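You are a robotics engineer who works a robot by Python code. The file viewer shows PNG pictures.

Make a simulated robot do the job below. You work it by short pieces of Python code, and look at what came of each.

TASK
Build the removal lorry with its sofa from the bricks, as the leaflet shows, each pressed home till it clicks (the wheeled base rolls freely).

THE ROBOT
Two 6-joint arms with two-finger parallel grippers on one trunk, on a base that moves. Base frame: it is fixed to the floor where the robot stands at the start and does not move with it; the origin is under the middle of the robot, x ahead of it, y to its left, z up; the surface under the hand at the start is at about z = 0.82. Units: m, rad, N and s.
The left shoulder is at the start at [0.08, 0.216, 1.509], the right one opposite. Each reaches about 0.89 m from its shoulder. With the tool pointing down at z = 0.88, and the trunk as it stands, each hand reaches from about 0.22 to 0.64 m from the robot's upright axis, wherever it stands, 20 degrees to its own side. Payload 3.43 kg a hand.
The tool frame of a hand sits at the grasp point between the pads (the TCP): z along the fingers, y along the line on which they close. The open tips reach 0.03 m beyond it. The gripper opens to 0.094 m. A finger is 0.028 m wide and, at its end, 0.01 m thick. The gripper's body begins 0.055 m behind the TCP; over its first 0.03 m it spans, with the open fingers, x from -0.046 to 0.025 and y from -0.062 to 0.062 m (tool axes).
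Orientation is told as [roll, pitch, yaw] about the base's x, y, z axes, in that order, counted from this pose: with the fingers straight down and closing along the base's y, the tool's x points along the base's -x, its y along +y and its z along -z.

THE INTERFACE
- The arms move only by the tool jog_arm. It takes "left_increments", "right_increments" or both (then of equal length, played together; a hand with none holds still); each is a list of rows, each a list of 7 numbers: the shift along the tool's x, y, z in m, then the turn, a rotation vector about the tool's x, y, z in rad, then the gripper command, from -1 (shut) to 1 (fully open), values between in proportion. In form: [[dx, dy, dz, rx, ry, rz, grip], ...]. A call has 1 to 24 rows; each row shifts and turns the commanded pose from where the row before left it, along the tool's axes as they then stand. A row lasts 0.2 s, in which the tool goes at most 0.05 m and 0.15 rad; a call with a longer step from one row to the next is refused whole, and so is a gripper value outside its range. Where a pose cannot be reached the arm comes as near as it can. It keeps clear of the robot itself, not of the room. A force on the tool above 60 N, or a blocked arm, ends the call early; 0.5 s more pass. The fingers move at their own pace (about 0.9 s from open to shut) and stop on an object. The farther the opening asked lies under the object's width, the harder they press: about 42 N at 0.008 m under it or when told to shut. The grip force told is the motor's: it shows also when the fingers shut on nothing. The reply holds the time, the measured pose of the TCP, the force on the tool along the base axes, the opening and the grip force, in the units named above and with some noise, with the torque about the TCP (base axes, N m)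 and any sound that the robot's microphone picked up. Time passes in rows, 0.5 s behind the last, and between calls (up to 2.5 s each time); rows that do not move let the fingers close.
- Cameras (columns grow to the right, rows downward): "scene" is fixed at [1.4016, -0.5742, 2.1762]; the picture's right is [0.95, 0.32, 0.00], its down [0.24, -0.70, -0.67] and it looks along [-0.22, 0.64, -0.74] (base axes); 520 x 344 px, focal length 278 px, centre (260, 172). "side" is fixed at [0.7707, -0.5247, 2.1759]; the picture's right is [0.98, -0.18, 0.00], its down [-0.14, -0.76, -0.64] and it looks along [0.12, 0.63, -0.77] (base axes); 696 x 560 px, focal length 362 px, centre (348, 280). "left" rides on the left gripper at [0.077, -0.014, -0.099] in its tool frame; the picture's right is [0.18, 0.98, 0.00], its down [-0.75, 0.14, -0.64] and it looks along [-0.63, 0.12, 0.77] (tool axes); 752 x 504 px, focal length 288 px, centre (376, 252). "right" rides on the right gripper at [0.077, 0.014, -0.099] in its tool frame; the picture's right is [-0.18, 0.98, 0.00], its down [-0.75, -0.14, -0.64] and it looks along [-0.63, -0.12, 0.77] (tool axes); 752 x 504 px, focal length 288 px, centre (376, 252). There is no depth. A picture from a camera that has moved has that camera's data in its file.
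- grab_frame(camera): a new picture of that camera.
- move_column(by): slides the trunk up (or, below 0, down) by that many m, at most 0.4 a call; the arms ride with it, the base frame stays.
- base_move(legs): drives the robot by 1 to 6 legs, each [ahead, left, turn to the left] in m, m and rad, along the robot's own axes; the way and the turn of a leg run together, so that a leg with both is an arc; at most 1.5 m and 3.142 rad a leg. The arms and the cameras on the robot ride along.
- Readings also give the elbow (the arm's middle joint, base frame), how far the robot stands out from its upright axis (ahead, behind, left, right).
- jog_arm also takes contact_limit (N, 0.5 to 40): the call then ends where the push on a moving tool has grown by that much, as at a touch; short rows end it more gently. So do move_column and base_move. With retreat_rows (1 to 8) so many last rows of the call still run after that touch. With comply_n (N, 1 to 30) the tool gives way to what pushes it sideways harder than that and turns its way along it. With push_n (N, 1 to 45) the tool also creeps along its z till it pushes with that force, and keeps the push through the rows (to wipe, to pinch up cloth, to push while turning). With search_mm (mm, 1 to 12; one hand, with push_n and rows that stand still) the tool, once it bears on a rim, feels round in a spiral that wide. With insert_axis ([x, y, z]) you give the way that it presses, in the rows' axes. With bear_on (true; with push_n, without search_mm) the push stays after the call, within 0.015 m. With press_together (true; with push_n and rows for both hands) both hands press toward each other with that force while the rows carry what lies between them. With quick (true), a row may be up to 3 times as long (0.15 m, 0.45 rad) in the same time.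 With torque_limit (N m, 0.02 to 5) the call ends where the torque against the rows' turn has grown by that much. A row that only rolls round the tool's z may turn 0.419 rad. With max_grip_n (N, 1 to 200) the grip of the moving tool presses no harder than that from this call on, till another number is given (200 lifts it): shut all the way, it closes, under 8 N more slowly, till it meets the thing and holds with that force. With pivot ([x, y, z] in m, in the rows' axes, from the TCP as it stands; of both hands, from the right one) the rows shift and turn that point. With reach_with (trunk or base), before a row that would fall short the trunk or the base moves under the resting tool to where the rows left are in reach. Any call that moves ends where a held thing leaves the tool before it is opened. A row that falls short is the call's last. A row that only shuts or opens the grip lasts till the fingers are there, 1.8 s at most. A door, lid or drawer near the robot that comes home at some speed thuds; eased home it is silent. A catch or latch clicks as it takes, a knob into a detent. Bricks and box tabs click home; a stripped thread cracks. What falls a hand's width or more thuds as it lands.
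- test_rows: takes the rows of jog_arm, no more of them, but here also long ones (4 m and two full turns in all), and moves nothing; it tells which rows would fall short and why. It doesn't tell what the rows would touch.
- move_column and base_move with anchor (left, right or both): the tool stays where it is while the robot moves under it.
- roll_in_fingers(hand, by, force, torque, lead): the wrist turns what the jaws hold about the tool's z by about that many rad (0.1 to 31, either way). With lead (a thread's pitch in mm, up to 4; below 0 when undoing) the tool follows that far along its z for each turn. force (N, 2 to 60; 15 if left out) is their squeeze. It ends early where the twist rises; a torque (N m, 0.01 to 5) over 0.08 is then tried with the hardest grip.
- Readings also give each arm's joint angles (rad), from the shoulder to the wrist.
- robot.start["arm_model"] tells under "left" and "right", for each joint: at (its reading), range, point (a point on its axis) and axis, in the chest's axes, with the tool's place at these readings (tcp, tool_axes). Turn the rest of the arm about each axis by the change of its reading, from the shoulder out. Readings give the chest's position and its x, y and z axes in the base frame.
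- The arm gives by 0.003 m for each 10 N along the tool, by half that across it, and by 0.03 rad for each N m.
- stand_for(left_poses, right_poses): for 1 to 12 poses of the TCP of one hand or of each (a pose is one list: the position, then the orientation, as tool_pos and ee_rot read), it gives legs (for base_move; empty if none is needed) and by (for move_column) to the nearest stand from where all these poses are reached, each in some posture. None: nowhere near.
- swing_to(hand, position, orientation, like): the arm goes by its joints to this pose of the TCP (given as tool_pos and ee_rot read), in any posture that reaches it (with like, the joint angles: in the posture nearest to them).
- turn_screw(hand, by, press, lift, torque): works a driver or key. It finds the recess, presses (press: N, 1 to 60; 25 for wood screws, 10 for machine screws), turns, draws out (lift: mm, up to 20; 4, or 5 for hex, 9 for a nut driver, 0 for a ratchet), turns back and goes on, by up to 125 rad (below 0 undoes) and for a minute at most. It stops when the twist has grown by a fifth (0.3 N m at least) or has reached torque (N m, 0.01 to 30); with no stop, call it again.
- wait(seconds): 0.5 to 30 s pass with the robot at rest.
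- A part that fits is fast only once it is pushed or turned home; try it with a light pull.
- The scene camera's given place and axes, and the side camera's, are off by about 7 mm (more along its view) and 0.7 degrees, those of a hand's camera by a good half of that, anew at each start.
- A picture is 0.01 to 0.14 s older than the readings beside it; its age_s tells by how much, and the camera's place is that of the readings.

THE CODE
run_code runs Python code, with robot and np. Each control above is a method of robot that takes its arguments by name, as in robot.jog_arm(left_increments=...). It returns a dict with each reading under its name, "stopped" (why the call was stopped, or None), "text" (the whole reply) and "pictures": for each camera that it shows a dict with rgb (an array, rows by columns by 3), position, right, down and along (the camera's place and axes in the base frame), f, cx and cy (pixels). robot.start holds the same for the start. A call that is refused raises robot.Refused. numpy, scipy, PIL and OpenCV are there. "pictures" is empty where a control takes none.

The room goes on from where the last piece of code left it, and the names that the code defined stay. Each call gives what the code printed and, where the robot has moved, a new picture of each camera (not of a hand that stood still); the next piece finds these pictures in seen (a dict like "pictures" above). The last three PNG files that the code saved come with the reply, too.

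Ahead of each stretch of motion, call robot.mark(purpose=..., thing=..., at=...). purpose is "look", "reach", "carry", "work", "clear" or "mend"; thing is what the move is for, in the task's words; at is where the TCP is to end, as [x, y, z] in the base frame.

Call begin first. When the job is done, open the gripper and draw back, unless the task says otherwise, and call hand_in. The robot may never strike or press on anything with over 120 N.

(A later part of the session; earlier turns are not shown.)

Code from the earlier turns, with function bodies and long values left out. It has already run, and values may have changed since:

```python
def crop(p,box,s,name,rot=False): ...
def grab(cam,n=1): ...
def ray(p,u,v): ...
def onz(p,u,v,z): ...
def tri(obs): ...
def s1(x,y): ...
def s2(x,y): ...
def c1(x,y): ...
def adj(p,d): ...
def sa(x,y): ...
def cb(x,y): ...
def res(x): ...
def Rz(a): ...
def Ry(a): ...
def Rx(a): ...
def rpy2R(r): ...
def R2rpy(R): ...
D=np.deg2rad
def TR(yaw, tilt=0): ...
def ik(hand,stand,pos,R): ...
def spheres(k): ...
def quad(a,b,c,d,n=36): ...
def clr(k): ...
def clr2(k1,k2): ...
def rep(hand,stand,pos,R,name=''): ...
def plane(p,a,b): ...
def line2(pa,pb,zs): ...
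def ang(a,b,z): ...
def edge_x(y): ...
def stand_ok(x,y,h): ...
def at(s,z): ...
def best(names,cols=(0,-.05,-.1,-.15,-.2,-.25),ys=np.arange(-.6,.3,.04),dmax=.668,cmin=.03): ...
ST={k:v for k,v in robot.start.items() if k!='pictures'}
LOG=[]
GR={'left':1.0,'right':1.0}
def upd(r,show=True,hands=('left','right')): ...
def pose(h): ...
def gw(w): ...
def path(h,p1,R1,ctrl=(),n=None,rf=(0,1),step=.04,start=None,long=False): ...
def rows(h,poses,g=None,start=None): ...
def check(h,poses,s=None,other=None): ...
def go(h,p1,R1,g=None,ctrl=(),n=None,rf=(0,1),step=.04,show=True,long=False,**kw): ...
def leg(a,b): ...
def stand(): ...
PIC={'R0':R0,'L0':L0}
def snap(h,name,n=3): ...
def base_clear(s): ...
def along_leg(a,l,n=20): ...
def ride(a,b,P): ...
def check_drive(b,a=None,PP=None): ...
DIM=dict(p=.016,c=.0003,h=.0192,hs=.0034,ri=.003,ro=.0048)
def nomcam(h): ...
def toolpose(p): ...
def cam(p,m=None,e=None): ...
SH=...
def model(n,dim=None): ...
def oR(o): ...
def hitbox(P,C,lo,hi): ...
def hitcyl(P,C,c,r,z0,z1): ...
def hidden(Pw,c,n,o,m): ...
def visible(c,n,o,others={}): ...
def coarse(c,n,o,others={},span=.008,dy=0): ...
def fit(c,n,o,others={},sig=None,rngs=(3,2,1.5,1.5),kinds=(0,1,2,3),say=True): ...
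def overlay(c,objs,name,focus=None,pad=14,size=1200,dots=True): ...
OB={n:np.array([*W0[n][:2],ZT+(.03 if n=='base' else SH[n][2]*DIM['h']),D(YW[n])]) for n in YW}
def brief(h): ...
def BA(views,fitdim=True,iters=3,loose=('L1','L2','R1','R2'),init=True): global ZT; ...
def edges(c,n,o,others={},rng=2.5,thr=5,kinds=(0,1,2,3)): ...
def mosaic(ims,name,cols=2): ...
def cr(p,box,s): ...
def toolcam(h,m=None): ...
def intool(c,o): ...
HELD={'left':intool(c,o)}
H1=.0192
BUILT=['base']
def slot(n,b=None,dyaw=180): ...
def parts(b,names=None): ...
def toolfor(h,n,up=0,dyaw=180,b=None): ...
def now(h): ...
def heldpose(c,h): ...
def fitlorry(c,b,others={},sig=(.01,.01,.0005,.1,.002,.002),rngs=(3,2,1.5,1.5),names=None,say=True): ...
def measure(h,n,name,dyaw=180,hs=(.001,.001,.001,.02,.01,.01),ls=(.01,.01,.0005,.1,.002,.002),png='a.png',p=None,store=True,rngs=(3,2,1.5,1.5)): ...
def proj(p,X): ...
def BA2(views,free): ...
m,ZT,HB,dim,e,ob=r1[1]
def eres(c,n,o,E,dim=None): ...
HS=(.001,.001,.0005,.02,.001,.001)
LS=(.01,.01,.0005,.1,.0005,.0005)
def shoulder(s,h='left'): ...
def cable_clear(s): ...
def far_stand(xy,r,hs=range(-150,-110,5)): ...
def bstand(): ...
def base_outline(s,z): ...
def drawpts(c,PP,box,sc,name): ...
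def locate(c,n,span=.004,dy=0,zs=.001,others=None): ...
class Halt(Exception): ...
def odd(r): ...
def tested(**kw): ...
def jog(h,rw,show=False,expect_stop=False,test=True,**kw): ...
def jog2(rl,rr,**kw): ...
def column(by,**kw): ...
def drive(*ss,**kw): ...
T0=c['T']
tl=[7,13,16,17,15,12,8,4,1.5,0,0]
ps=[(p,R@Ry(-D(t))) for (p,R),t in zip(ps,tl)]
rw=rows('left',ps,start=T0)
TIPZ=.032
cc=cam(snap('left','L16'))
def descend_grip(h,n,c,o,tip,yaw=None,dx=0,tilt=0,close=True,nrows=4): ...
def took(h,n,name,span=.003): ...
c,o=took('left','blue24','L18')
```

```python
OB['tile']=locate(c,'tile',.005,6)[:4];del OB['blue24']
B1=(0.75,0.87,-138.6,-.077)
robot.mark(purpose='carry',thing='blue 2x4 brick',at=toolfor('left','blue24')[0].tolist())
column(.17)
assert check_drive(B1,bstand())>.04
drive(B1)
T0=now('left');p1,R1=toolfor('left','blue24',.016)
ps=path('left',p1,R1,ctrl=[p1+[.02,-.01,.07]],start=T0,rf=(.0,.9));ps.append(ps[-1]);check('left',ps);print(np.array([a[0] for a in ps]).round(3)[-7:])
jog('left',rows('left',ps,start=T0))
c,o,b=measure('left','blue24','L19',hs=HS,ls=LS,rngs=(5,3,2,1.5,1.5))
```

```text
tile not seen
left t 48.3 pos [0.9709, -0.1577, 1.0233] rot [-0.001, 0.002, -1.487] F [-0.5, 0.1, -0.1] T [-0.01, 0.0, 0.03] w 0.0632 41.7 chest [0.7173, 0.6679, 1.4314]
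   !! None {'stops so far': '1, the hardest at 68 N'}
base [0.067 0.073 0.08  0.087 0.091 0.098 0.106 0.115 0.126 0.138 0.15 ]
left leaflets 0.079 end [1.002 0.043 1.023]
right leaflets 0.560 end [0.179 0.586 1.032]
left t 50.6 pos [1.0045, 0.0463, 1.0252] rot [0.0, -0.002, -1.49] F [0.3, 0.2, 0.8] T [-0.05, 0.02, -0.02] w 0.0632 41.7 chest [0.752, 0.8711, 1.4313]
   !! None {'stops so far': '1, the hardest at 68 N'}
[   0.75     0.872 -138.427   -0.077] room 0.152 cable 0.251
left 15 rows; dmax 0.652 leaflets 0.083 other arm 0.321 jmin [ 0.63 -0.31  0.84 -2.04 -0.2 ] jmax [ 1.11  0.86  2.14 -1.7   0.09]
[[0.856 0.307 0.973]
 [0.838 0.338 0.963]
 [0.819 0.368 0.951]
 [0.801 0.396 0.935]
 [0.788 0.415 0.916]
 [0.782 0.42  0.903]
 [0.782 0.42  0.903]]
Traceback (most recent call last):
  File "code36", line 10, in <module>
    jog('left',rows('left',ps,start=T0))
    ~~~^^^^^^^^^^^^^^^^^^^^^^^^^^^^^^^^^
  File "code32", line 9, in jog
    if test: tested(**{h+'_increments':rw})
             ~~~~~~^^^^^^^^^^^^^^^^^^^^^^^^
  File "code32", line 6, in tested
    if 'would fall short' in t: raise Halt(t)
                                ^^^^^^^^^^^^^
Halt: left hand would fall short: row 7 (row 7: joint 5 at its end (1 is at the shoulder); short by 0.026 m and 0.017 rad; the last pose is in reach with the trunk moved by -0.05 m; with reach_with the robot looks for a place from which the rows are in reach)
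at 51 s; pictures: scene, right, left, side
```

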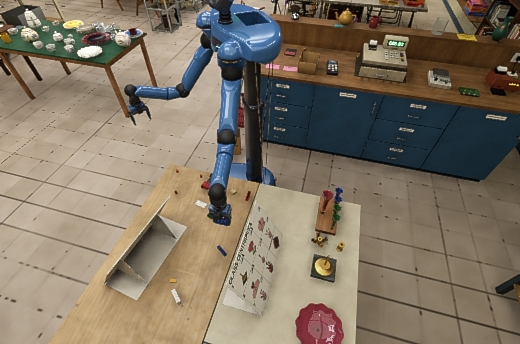

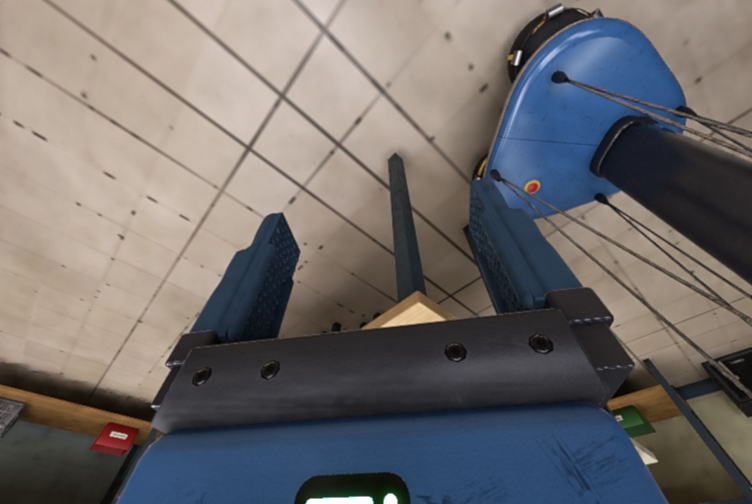

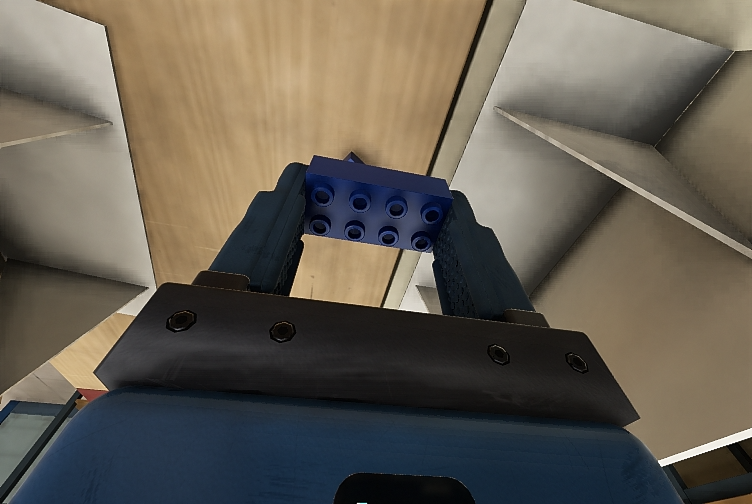

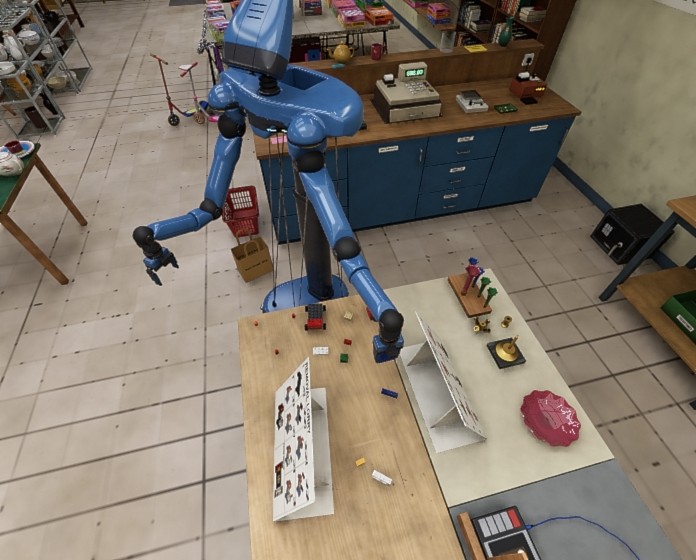

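```python
ps=path('left',p1,R1,ctrl=[[.92,.2,.95],p1+[.01,0,.05]],start=T0,rf=(.0,.9));ps.append(ps[-1]);check('left',ps);print(np.array([a[0] for a in ps]).round(3)[-7:])
jog('left',rows('left',ps,start=T0))
c,o,b=measure('left','blue24','L19',hs=HS,ls=LS,rngs=(5,3,2,1.5,1.5))
```

```text
left 15 rows; dmax 0.654 leaflets 0.082 other arm 0.321 jmin [ 0.63 -0.31  0.81 -1.97 -0.2 ] jmax [ 1.11  0.87  2.13 -1.68  0.09]
[[0.859 0.301 0.953]
 [0.841 0.332 0.946]
 [0.822 0.363 0.939]
 [0.803 0.393 0.929]
 [0.788 0.415 0.916]
 [0.782 0.42  0.903]
 [0.782 0.42  0.903]]
Traceback (most recent call last):
  File "code37", line 3, in <module>
    jog('left',rows('left',ps,start=T0))
    ~~~^^^^^^^^^^^^^^^^^^^^^^^^^^^^^^^^^
  File "code32", line 9, in jog
    if test: tested(**{h+'_increments':rw})
             ~~~~~~^^^^^^^^^^^^^^^^^^^^^^^^
  File "code32", line 6, in tested
    if 'would fall short' in t: raise Halt(t)
                                ^^^^^^^^^^^^^
Halt: left hand would fall short: row 13, 14 (row 13: the arm would meet the robot's body; short by 0.013 m and 0.0 rad; the last pose is in reach with the trunk moved by -0.05 m; with reach_with the robot looks for a place from which the rows are in reach)
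at 51 s; pictures: scene, side
```

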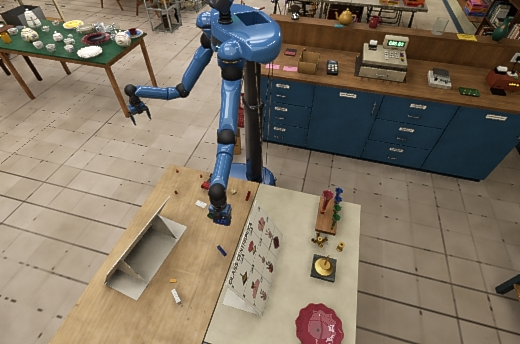

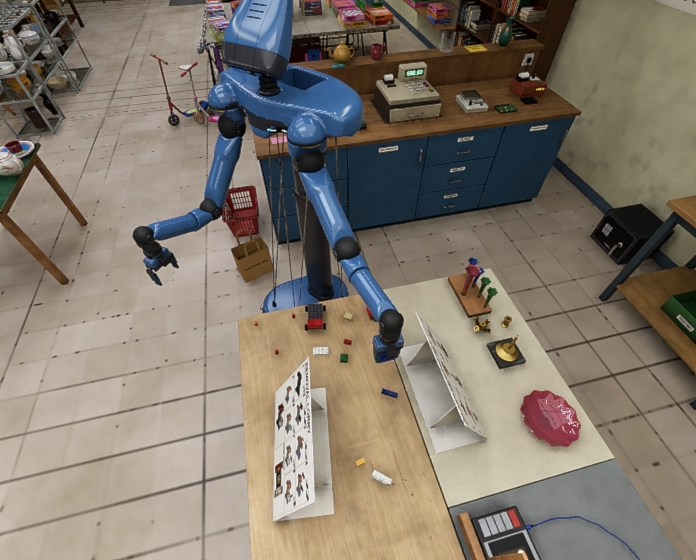

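```python
B1=(0.745,0.95,-138.5,-.077)
assert check_drive(B1,bstand())>.04
drive(B1)
T0=now('left');p1,R1=toolfor('left','blue24',.016)
ps=path('left',p1,R1,ctrl=[[.92,.25,.955],p1+[.01,0,.05]],start=T0,rf=(.0,.9));ps.append(ps[-1]);check('left',ps);print(np.array([a[0] for a in ps]).round(3)[-7:])
jog('left',rows('left',ps,start=T0))
c,o,b=measure('left','blue24','L19',hs=HS,ls=LS,rngs=(5,3,2,1.5,1.5))
```

```text
base [0.152 0.158 0.165 0.171 0.178 0.184 0.191 0.198 0.205 0.211 0.218]
left leaflets 0.077 end [0.999 0.124 1.025]
right leaflets 0.662 end [0.175 0.666 1.032]
left t 52.3 pos [0.9953, 0.1258, 1.027] rot [0.0, -0.003, -1.49] F [-0.1, -0.4, 0.5] T [-0.04, 0.01, 0.0] w 0.0632 42.2 chest [0.7448, 0.9536, 1.4305]
   !! None {'stops so far': '1, the hardest at 68 N'}
[   0.748    0.952 -138.312   -0.078] room 0.218 cable 0.331
left 13 rows; dmax 0.655 leaflets 0.086 other arm 0.330 jmin [ 0.71 -0.09  0.81 -1.94 -0.2 ] jmax [ 1.11  0.88  1.93 -1.68  0.02]
[[0.871 0.31  0.96 ]
 [0.85  0.339 0.952]
 [0.827 0.369 0.943]
 [0.805 0.397 0.931]
 [0.788 0.416 0.916]
 [0.782 0.42  0.903]
 [0.782 0.42  0.903]]
left t 55.2 pos [0.7826, 0.4167, 0.9013] rot [-0.003, 0.002, -1.693] F [-0.6, -0.4, -0.2] T [0.01, -0.01, 0.01] w 0.0632 41.4 chest [0.7454, 0.9495, 1.4321]
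   !! None {'stops so far': '1, the hardest at 68 N'}
blue24 [783.65 418.36 885.02] [-97.08   0.03  -0.04] n 170 med 0.13
  in tool mm [ 0.43 -0.19 16.88] rot deg [-0.2  -0.16  0.1 ]
lorry [776.88 373.16 850.31] [82.74  0.   -0.  ] {'base': (165, 0.15), 'red24': (10, 0.19)}
  part minus slot (lorry axes) mm [-2.23 -1.   15.51] rot deg [-0.03  0.04  0.18]
at 55 s; pictures: scene, right, left, side, a.png
```

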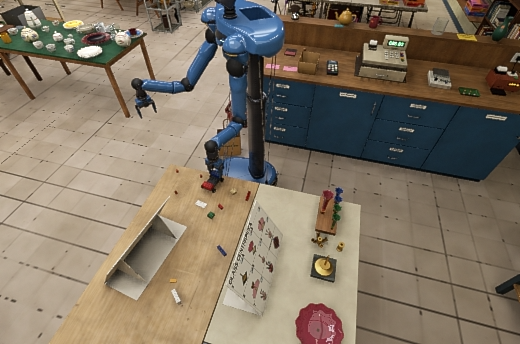

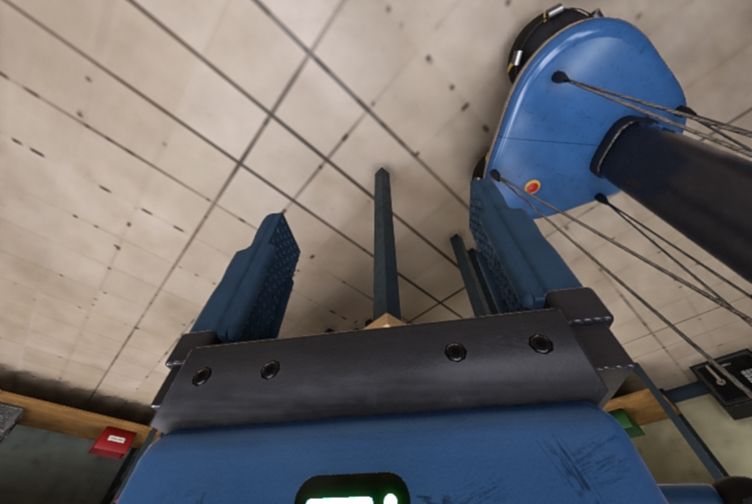

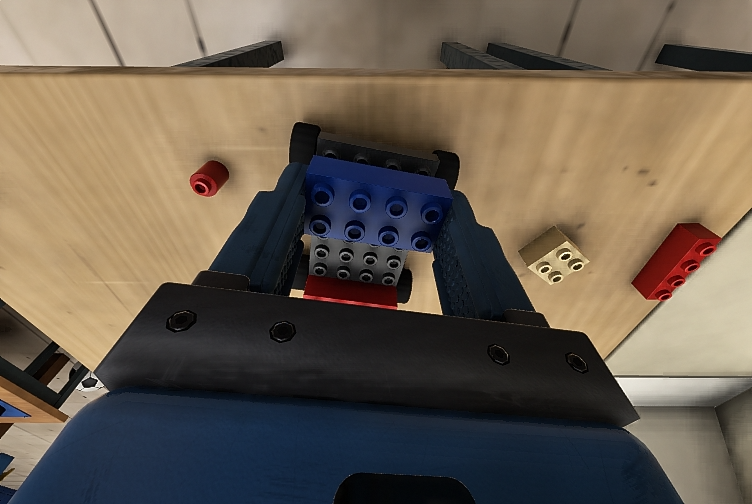

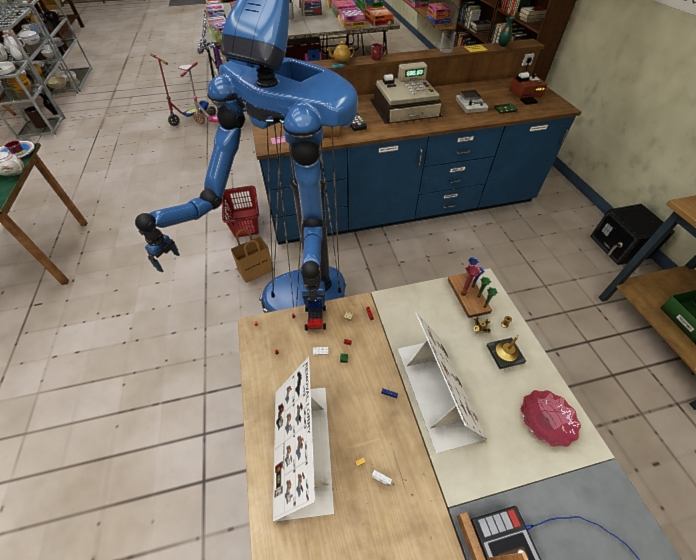

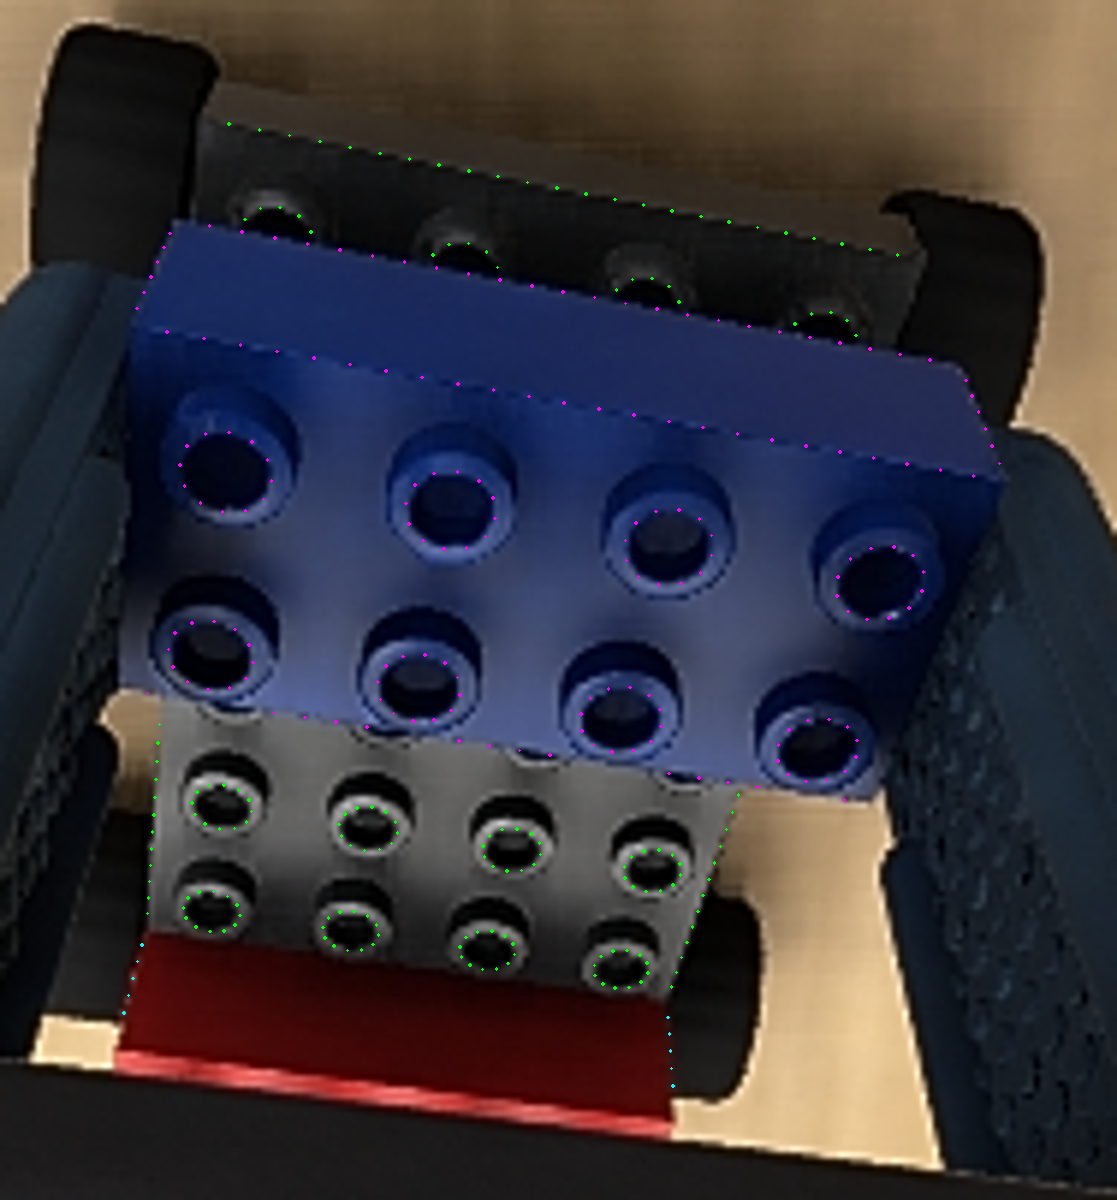

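```python
def lower(h,n,c,up,dyaw=180,nrows=2,hold=1):
    p1,R1=toolfor(h,n,up,dyaw);ps=path(h,p1,R1,start=c['T'],n=nrows);ps+=[ps[-1]]*hold;jog(h,rows(h,ps,start=c['T']))
def touch(h,n,c,dyaw=180,up=.0056,lim=5,k=7):
    p1,R1=toolfor(h,n,up,dyaw);q=HELD[h][0]+[0,0,SH[n][2]*H1];p1=p1+R1@q-c['T'][1]@q;R1=c['T'][1]
    ps=[(p1,R1),(p1-[0,0,.0004],R1)]+[(p1-[0,0,.0004+.001*i],R1) for i in range(1,k)]
    jog(h,rows(h,ps,start=c['T']),expect_stop=True,contact_limit=lim)
def off(n,o,b,dyaw=180): return oR(b).T@(o[:3]-slot(n,b,dyaw)[0])*1e3
lower('left','blue24',c,.0068)
c,o,b=measure('left','blue24','L20',hs=HS,ls=LS)
e=off('blue24',o,b);assert abs(e[:2]).max()<1.5
robot.mark(purpose='work',thing='blue 2x4 brick',at=toolfor('left','blue24')[0].tolist())
touch('left','blue24',c)
c,o,b=measure('left','blue24','L21',hs=HS,ls=LS)
```

```text
left t 56.0 pos [0.7818, 0.4187, 0.8926] rot [-0.003, 0.002, -1.693] F [0.0, -0.3, 0.2] T [-0.01, 0.02, -0.01] w 0.0632 41.8 chest [0.7453, 0.9498, 1.4321]
   !! None {'stops so far': '1, the hardest at 68 N'}
blue24 [780.75 420.74 876.37] [-97.19   0.08  -0.08] n 170 med 0.14
  in tool mm [ 0.39 -0.19 16.95] rot deg [-0.2  -0.12  0.08]
lorry [775.02 373.25 850.9 ] [82.68  0.    0.  ] {'base': (200, 0.13), 'red24': (2, 0.57)}
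  part minus slot (lorry axes) mm [-0.08  0.36  6.27] rot deg [-0.08  0.08  0.13]
left t 57.9 pos [0.7812, 0.4201, 0.8894] rot [-0.003, 0.002, -1.691] F [-0.4, -0.1, 0.8] T [-0.01, -0.02, -0.01] w 0.0632 41.8 chest [0.7452, 0.9496, 1.4321]
   !! stopped in row 7 (left hand): the force on the tool changed by as much as was asked; the commanded pose now lies on the row's line, as far along as the tool got {'stops so far': '1, the hardest at 68 N', 'stopped in row 7 (left hand)': "the force on the tool changed by as much as was asked; the commanded pose now lies on the row's line, as far along as the tool got"}
blue24 [780.77 422.2  872.76] [-97.06   0.11   0.03] n 169 med 0.14
  in tool mm [ 0.39 -0.18 16.96] rot deg [-0.2  -0.09  0.06]
lorry [775.29 374.14 849.44] [82.75 -0.   -0.  ] {'base': (202, 0.13)}
  part minus slot (lorry axes) mm [0.45 0.62 4.12] rot deg [-0.11 -0.03  0.19]
at 58 s; pictures: scene, left, side, a.png
```

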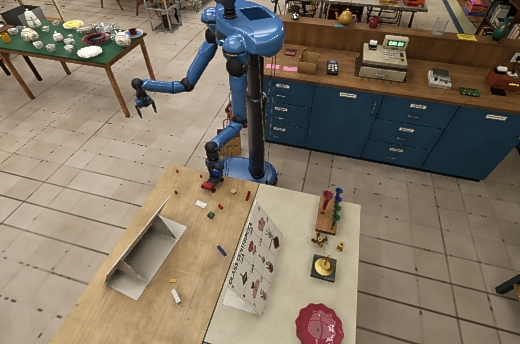

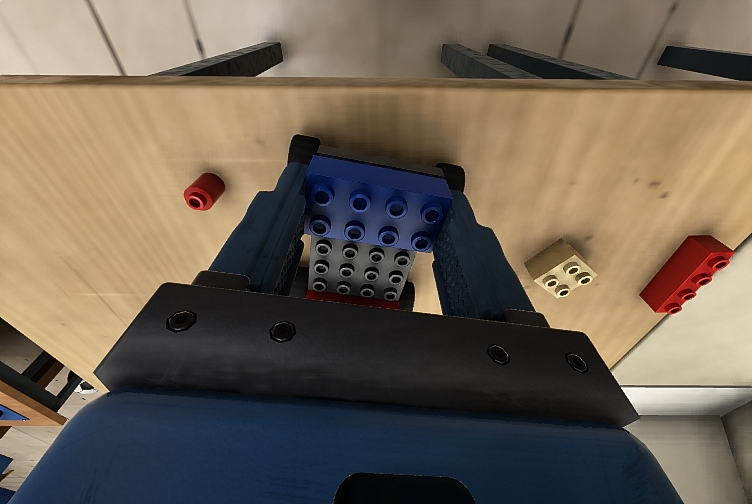

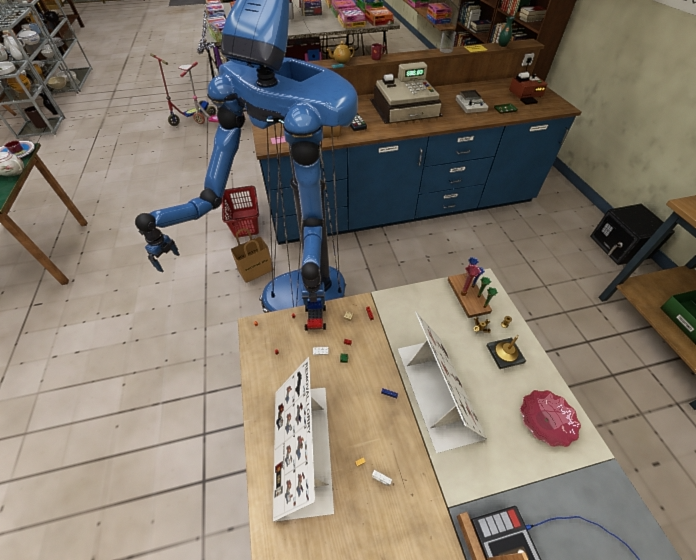

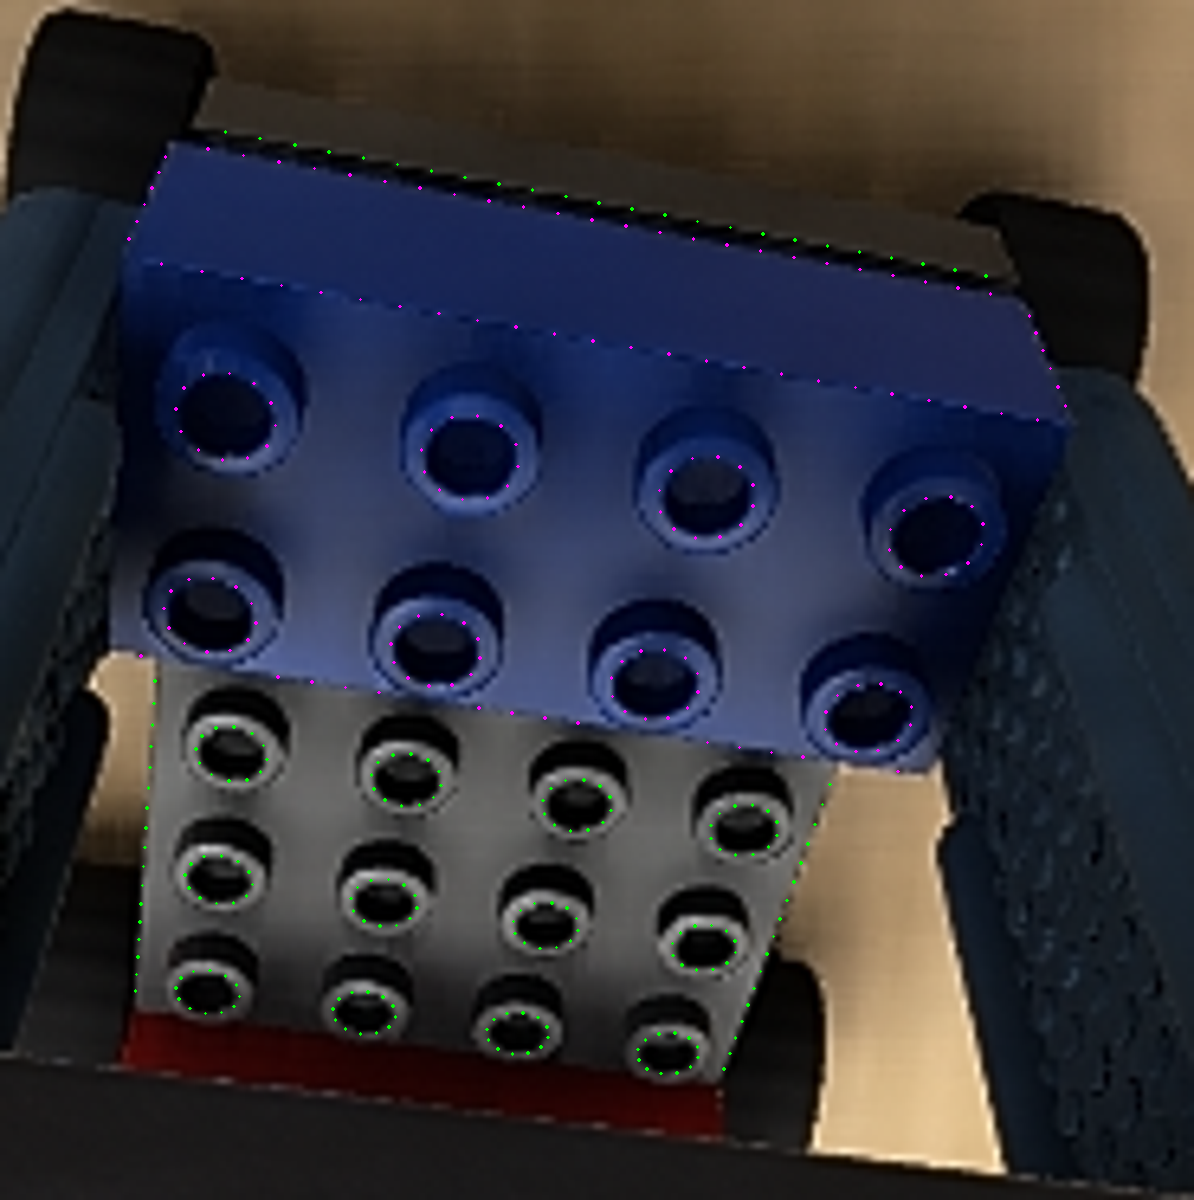

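```python
LS=(.01,.01,.0015,.1,.0005,.0005)
def brief(h):
    print(h,'t',ST['clock'],'pos',ST[h+'_tool_pos'],'rot',ST[h+'_ee_rot'],'F',ST[h+'_force'],'T',ST[h+'_torque'],'w',ST[h+'_grip_width'],ST[h+'_gripper_force'],'chest',ST['chest position'])
    r=LOG[-1];ex={k:v for k,v in r.items() if k not in robot.start and 'joints allow' not in k and 'stop' not in k}
    if r['stopped'] or ex: print('   !!',(r['stopped'] or '')[:110],ex)
def nudge(h,c,b,e,dz=0,n=2):
    d=c['T'][1].T@(oR(b)@[-e[0]/1e3,-e[1]/1e3,dz]);jog(h,[[*map(float,d),0,0,0,GR[h]]]+[[0]*6+[GR[h]]]*(n-1))
c,o,b=measure('left','blue24','L21',p=PIC['L21'],hs=HS,ls=LS)
nudge('left',c,b,off('blue24',o,b))
c,o,b=measure('left','blue24','L22',hs=HS,ls=LS)
```

```text
blue24 [780.78 422.19 872.75] [-97.06   0.1    0.06] n 169 med 0.13
  in tool mm [ 0.38 -0.18 16.97] rot deg [-0.2  -0.06  0.06]
lorry [775.29 374.15 849.45] [82.74 -0.   -0.  ] {'base': (202, 0.15)}
  part minus slot (lorry axes) mm [0.43 0.63 4.1 ] rot deg [-0.1  -0.06  0.2 ]
left t 58.5 pos [0.7813, 0.4202, 0.8894] rot [-0.003, 0.002, -1.693] F [0.4, -0.3, 0.3] T [0.04, -0.02, 0.0] w 0.0632 42.0 chest [0.7453, 0.9498, 1.4321]
blue24 [780.79 422.14 872.74] [-97.06   0.11   0.1 ] n 170 med 0.15
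  in tool mm [ 0.4  -0.19 16.95] rot deg [-0.2  -0.04  0.07]
lorry [775.33 374.05 849.41] [82.76  0.   -0.  ] {'base': (202, 0.14)}
  part minus slot (lorry axes) mm [0.47 0.65 4.14] rot deg [-0.11 -0.1   0.19]
at 59 s; pictures: scene, side, a.png
```

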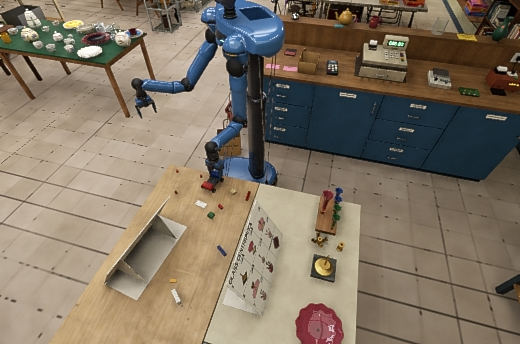

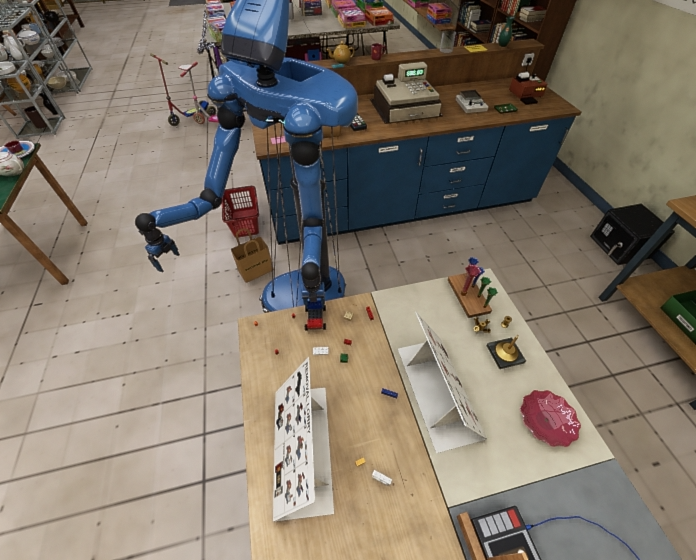

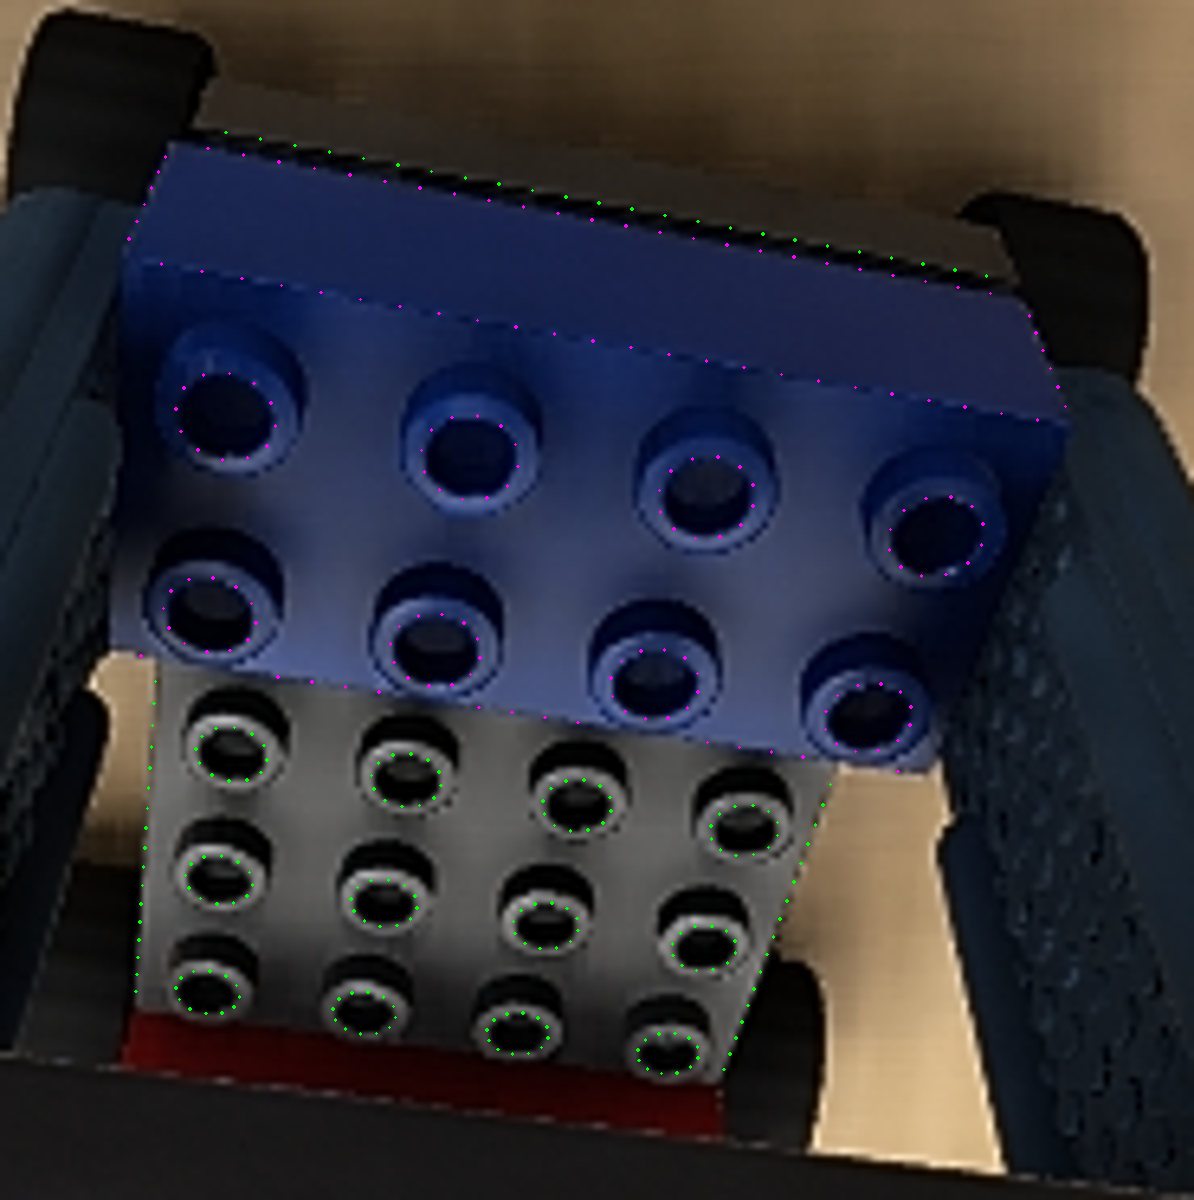

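```python
jog('left',[[0]*6+[-1]]*3,push_n=12,test=False)
HS2=(.001,.001,.002,.02,.003,.003)
c,o,b=measure('left','blue24','L23',hs=HS2,ls=LS)
```

```text
left t 59.3 pos [0.7821, 0.419, 0.889] rot [0.0, 0.001, -1.69] F [0.1, -0.9, 9.9] T [0.06, -0.06, 0.0] w 0.0632 41.8 chest [0.744, 0.9515, 1.4315]
   !!  {'left_mean force': [-0.05, -0.11, 6.89], 'right_mean force': [0.09, -0.09, -0.16]}
blue24 [781.53 420.81 872.4 ] [-97.06   0.18   0.13] n 170 med 0.13
  in tool mm [ 0.38 -0.18 16.98] rot deg [-0.2   0.04  0.06]
lorry [775.62 373.24 850.09] [82.82 -0.   -0.  ] {'base': (202, 0.14)}
  part minus slot (lorry axes) mm [0.02 0.08 3.1 ] rot deg [-0.18 -0.13  0.12]
at 59 s; pictures: scene, side, a.png
```

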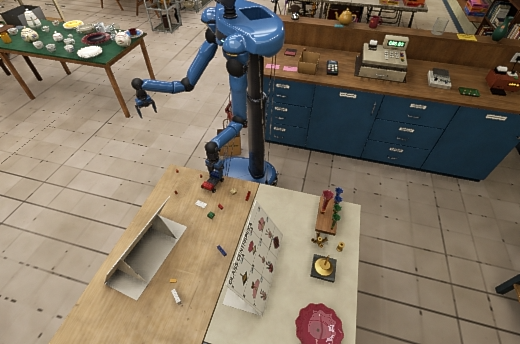

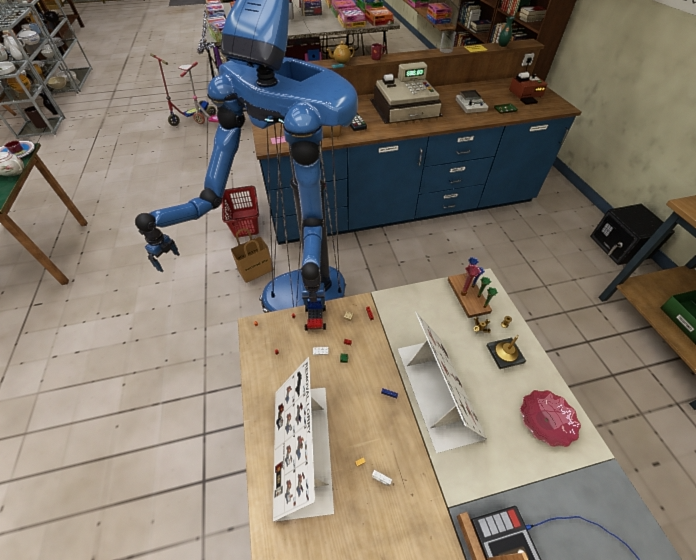

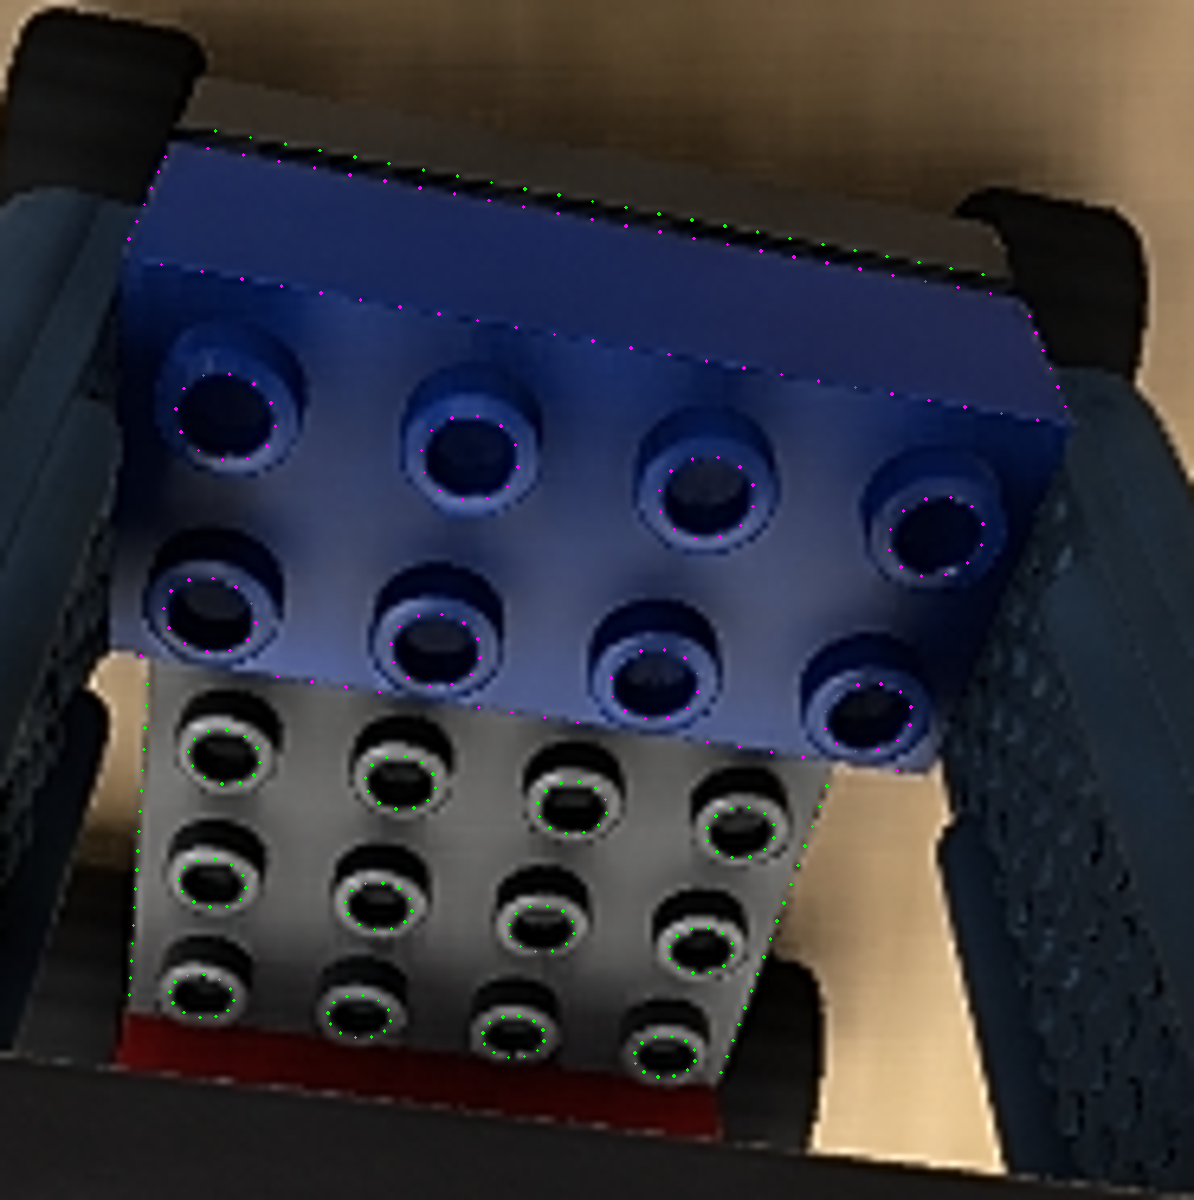

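```python
r=jog('left',[[0]*6+[-1]]*4,push_n=28,test=False)
c,o,b=measure('left','blue24','L24',hs=HS2,ls=LS)
```

```text
left t 60.4 pos [0.7819, 0.4181, 0.886] rot [-0.003, -0.007, -1.691] F [1.4, 0.2, 26.0] T [0.15, 0.17, -0.02] w 0.0632 41.0 chest [0.7449, 0.9523, 1.4326]
   !!  {'left_mean force': [1.11, -0.25, 20.51], 'right_mean force': [0.2, -0.12, 0.24], 'heard': 'click'}
blue24 [782.22 420.39 869.36] [-96.96   0.04  -0.16] n 144 med 0.17
  in tool mm [ 0.4  -0.19 16.97] rot deg [-0.2   0.19  0.03]
lorry [776.31 372.95 850.85] [82.97 -0.    0.  ] {'base': (158, 0.12)}
  part minus slot (lorry axes) mm [-0.11 -0.07 -0.68] rot deg [-0.04  0.15  0.07]
at 60 s; pictures: scene, left, side, a.png
```

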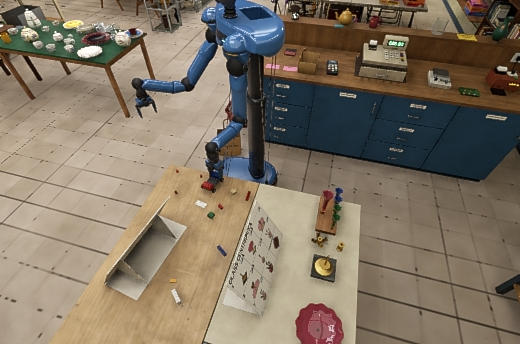

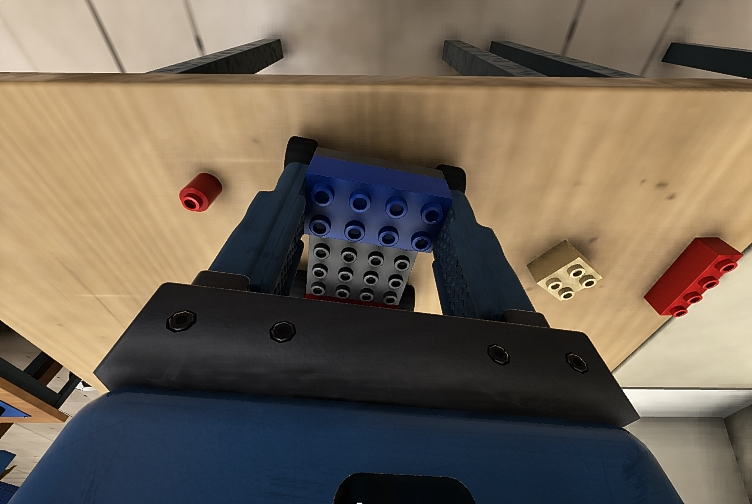

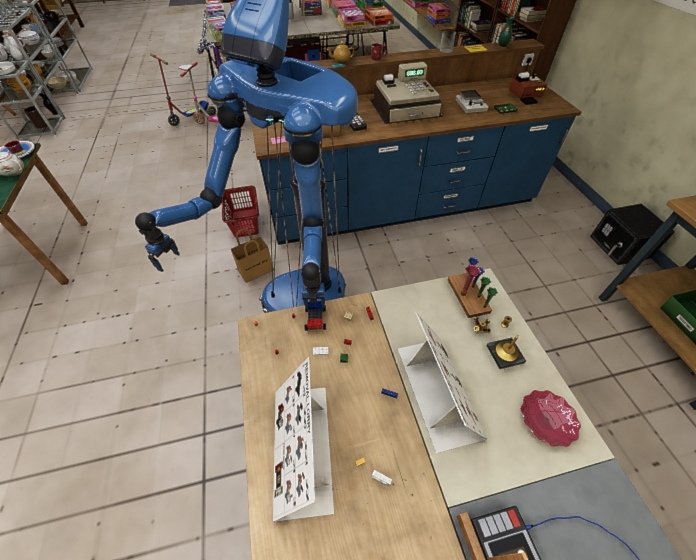

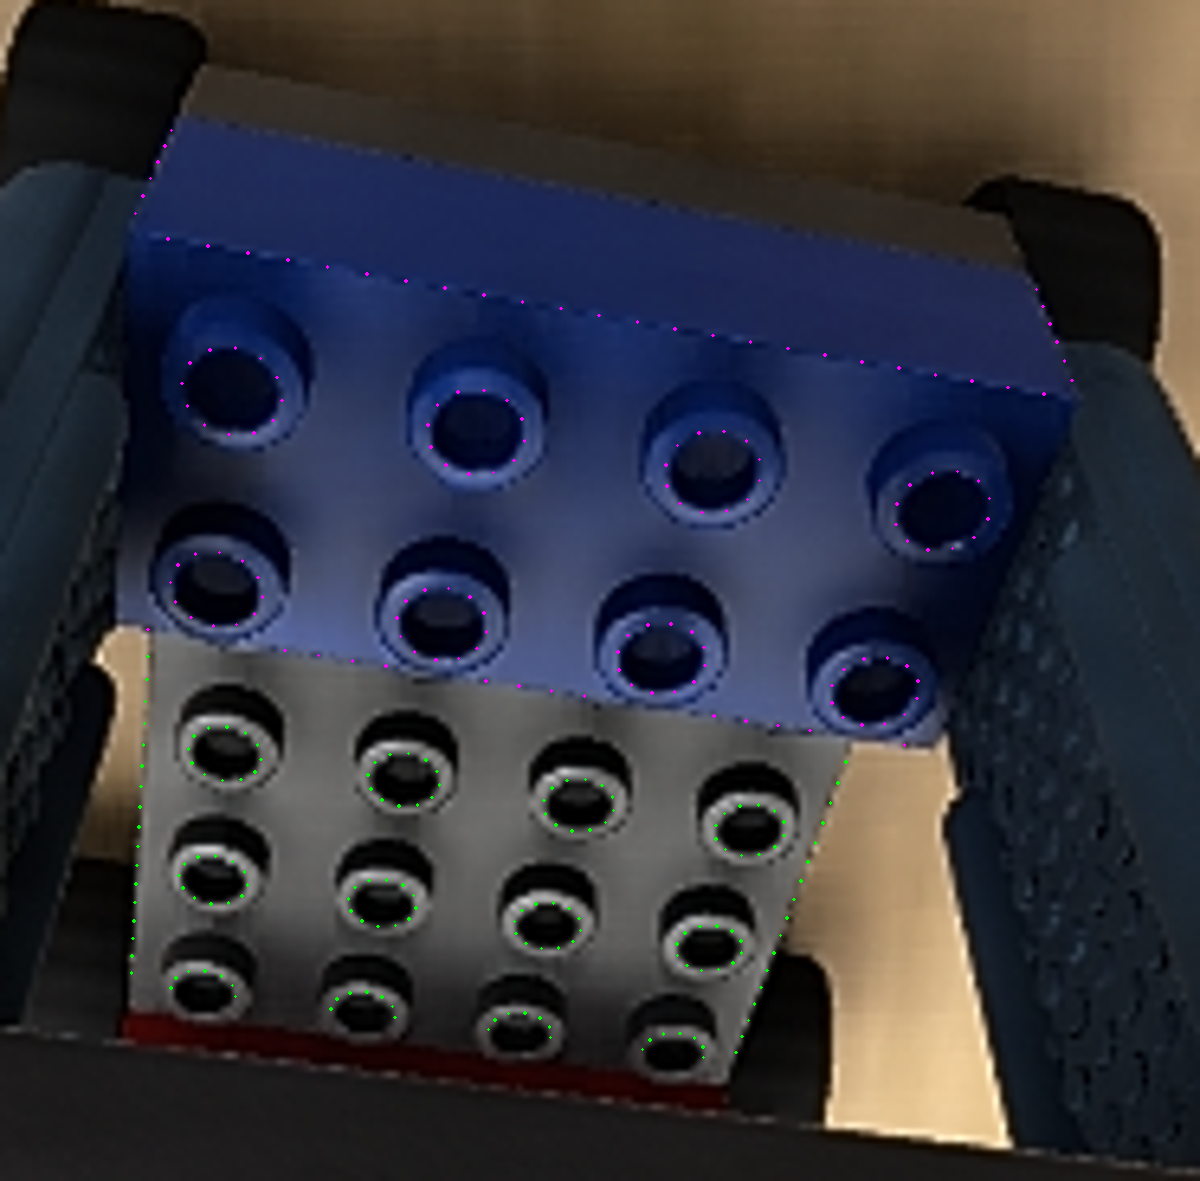

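```python
BUILT.append('blue24')
def release_rows(h,w,R=None,k=.00034):
    R=pose(h)[1] if R is None else R;F=max(ST[h+'_force'][2],0);d=R.T@[0,0,F*k/2]
    return [[*map(float,d),0,0,0,-1]]*2+[[0]*6+[gw(w)]]
T0=c['T'];OB['tan']=locate(c,'tan')[:4];OB['tan'][3]-=np.pi/2;o=OB['tan']
robot.mark(purpose='clear',thing='blue 2x4 brick',at=(T0[0]+[0,0,.03]).tolist())
jog('left',release_rows('left',.08))
T0=now('left');p1=np.array([o[0],o[1],.895])
ps=path('left',p1,TR(np.degrees(o[3])),ctrl=[T0[0]+[0,0,.06],T0[0]+[0,0,.07],p1+[0,0,.06]],start=T0,rf=(.25,.95),n=10);ps.append(ps[-1]);check('left',ps);print(np.array([a[0] for a in ps]).round(3))
robot.mark(purpose='reach',thing='tan 2x2 brick',at=[float(o[0]),float(o[1]),.859])
jog('left',rows('left',ps,[gw(.08)]*4+[gw(.05)]*7,start=T0))
c=cam(snap('left','L25'));o=locate(c,'tan');OB['tan']=o[:4];b=fitlorry(c,OB['base'],sig=LS)
overlay(c,{**parts(b),'tan':o},'a.png')
```

```text
tan [922.94 356.1  837.82] [-33.65  -0.     0.  ] n 100 med 0.11
left t 61.8 pos [0.7835, 0.4195, 0.8836] rot [-0.008, 0.007, -1.692] F [-0.2, 0.8, 0.5] T [-0.02, -0.05, 0.0] w 0.0797 0.1 chest [0.746, 0.9495, 1.4311]
left 11 rows; dmax 0.512 leaflets 0.245 other arm 0.330 jmin [ 0.71 -0.1   1.67 -1.95 -0.83] jmax [ 1.09  0.1   1.99 -1.77  0.02]
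[[0.783 0.421 0.895]
 [0.785 0.42  0.915]
 [0.798 0.414 0.935]
 [0.821 0.403 0.943]
 [0.844 0.393 0.944]
 [0.867 0.382 0.941]
 [0.89  0.371 0.934]
 [0.91  0.362 0.921]
 [0.921 0.357 0.905]
 [0.923 0.356 0.895]
 [0.923 0.356 0.895]]
left t 64.1 pos [0.9216, 0.356, 0.8948] rot [0.001, -0.003, -2.157] F [0.1, -0.2, 0.0] T [0.02, 0.01, 0.0] w 0.0499 0.2 chest [0.746, 0.9491, 1.4311]
tan [922.16 355.05 836.58] [-123.67   -0.     -0.  ] n 119 med 0.15
lorry [775.71 373.85 850.57] [82.8  0.  -0. ] {'base': (89, 0.43), 'blue24': (83, 0.53)}
at 64 s; pictures: scene, left, side, a.png
```

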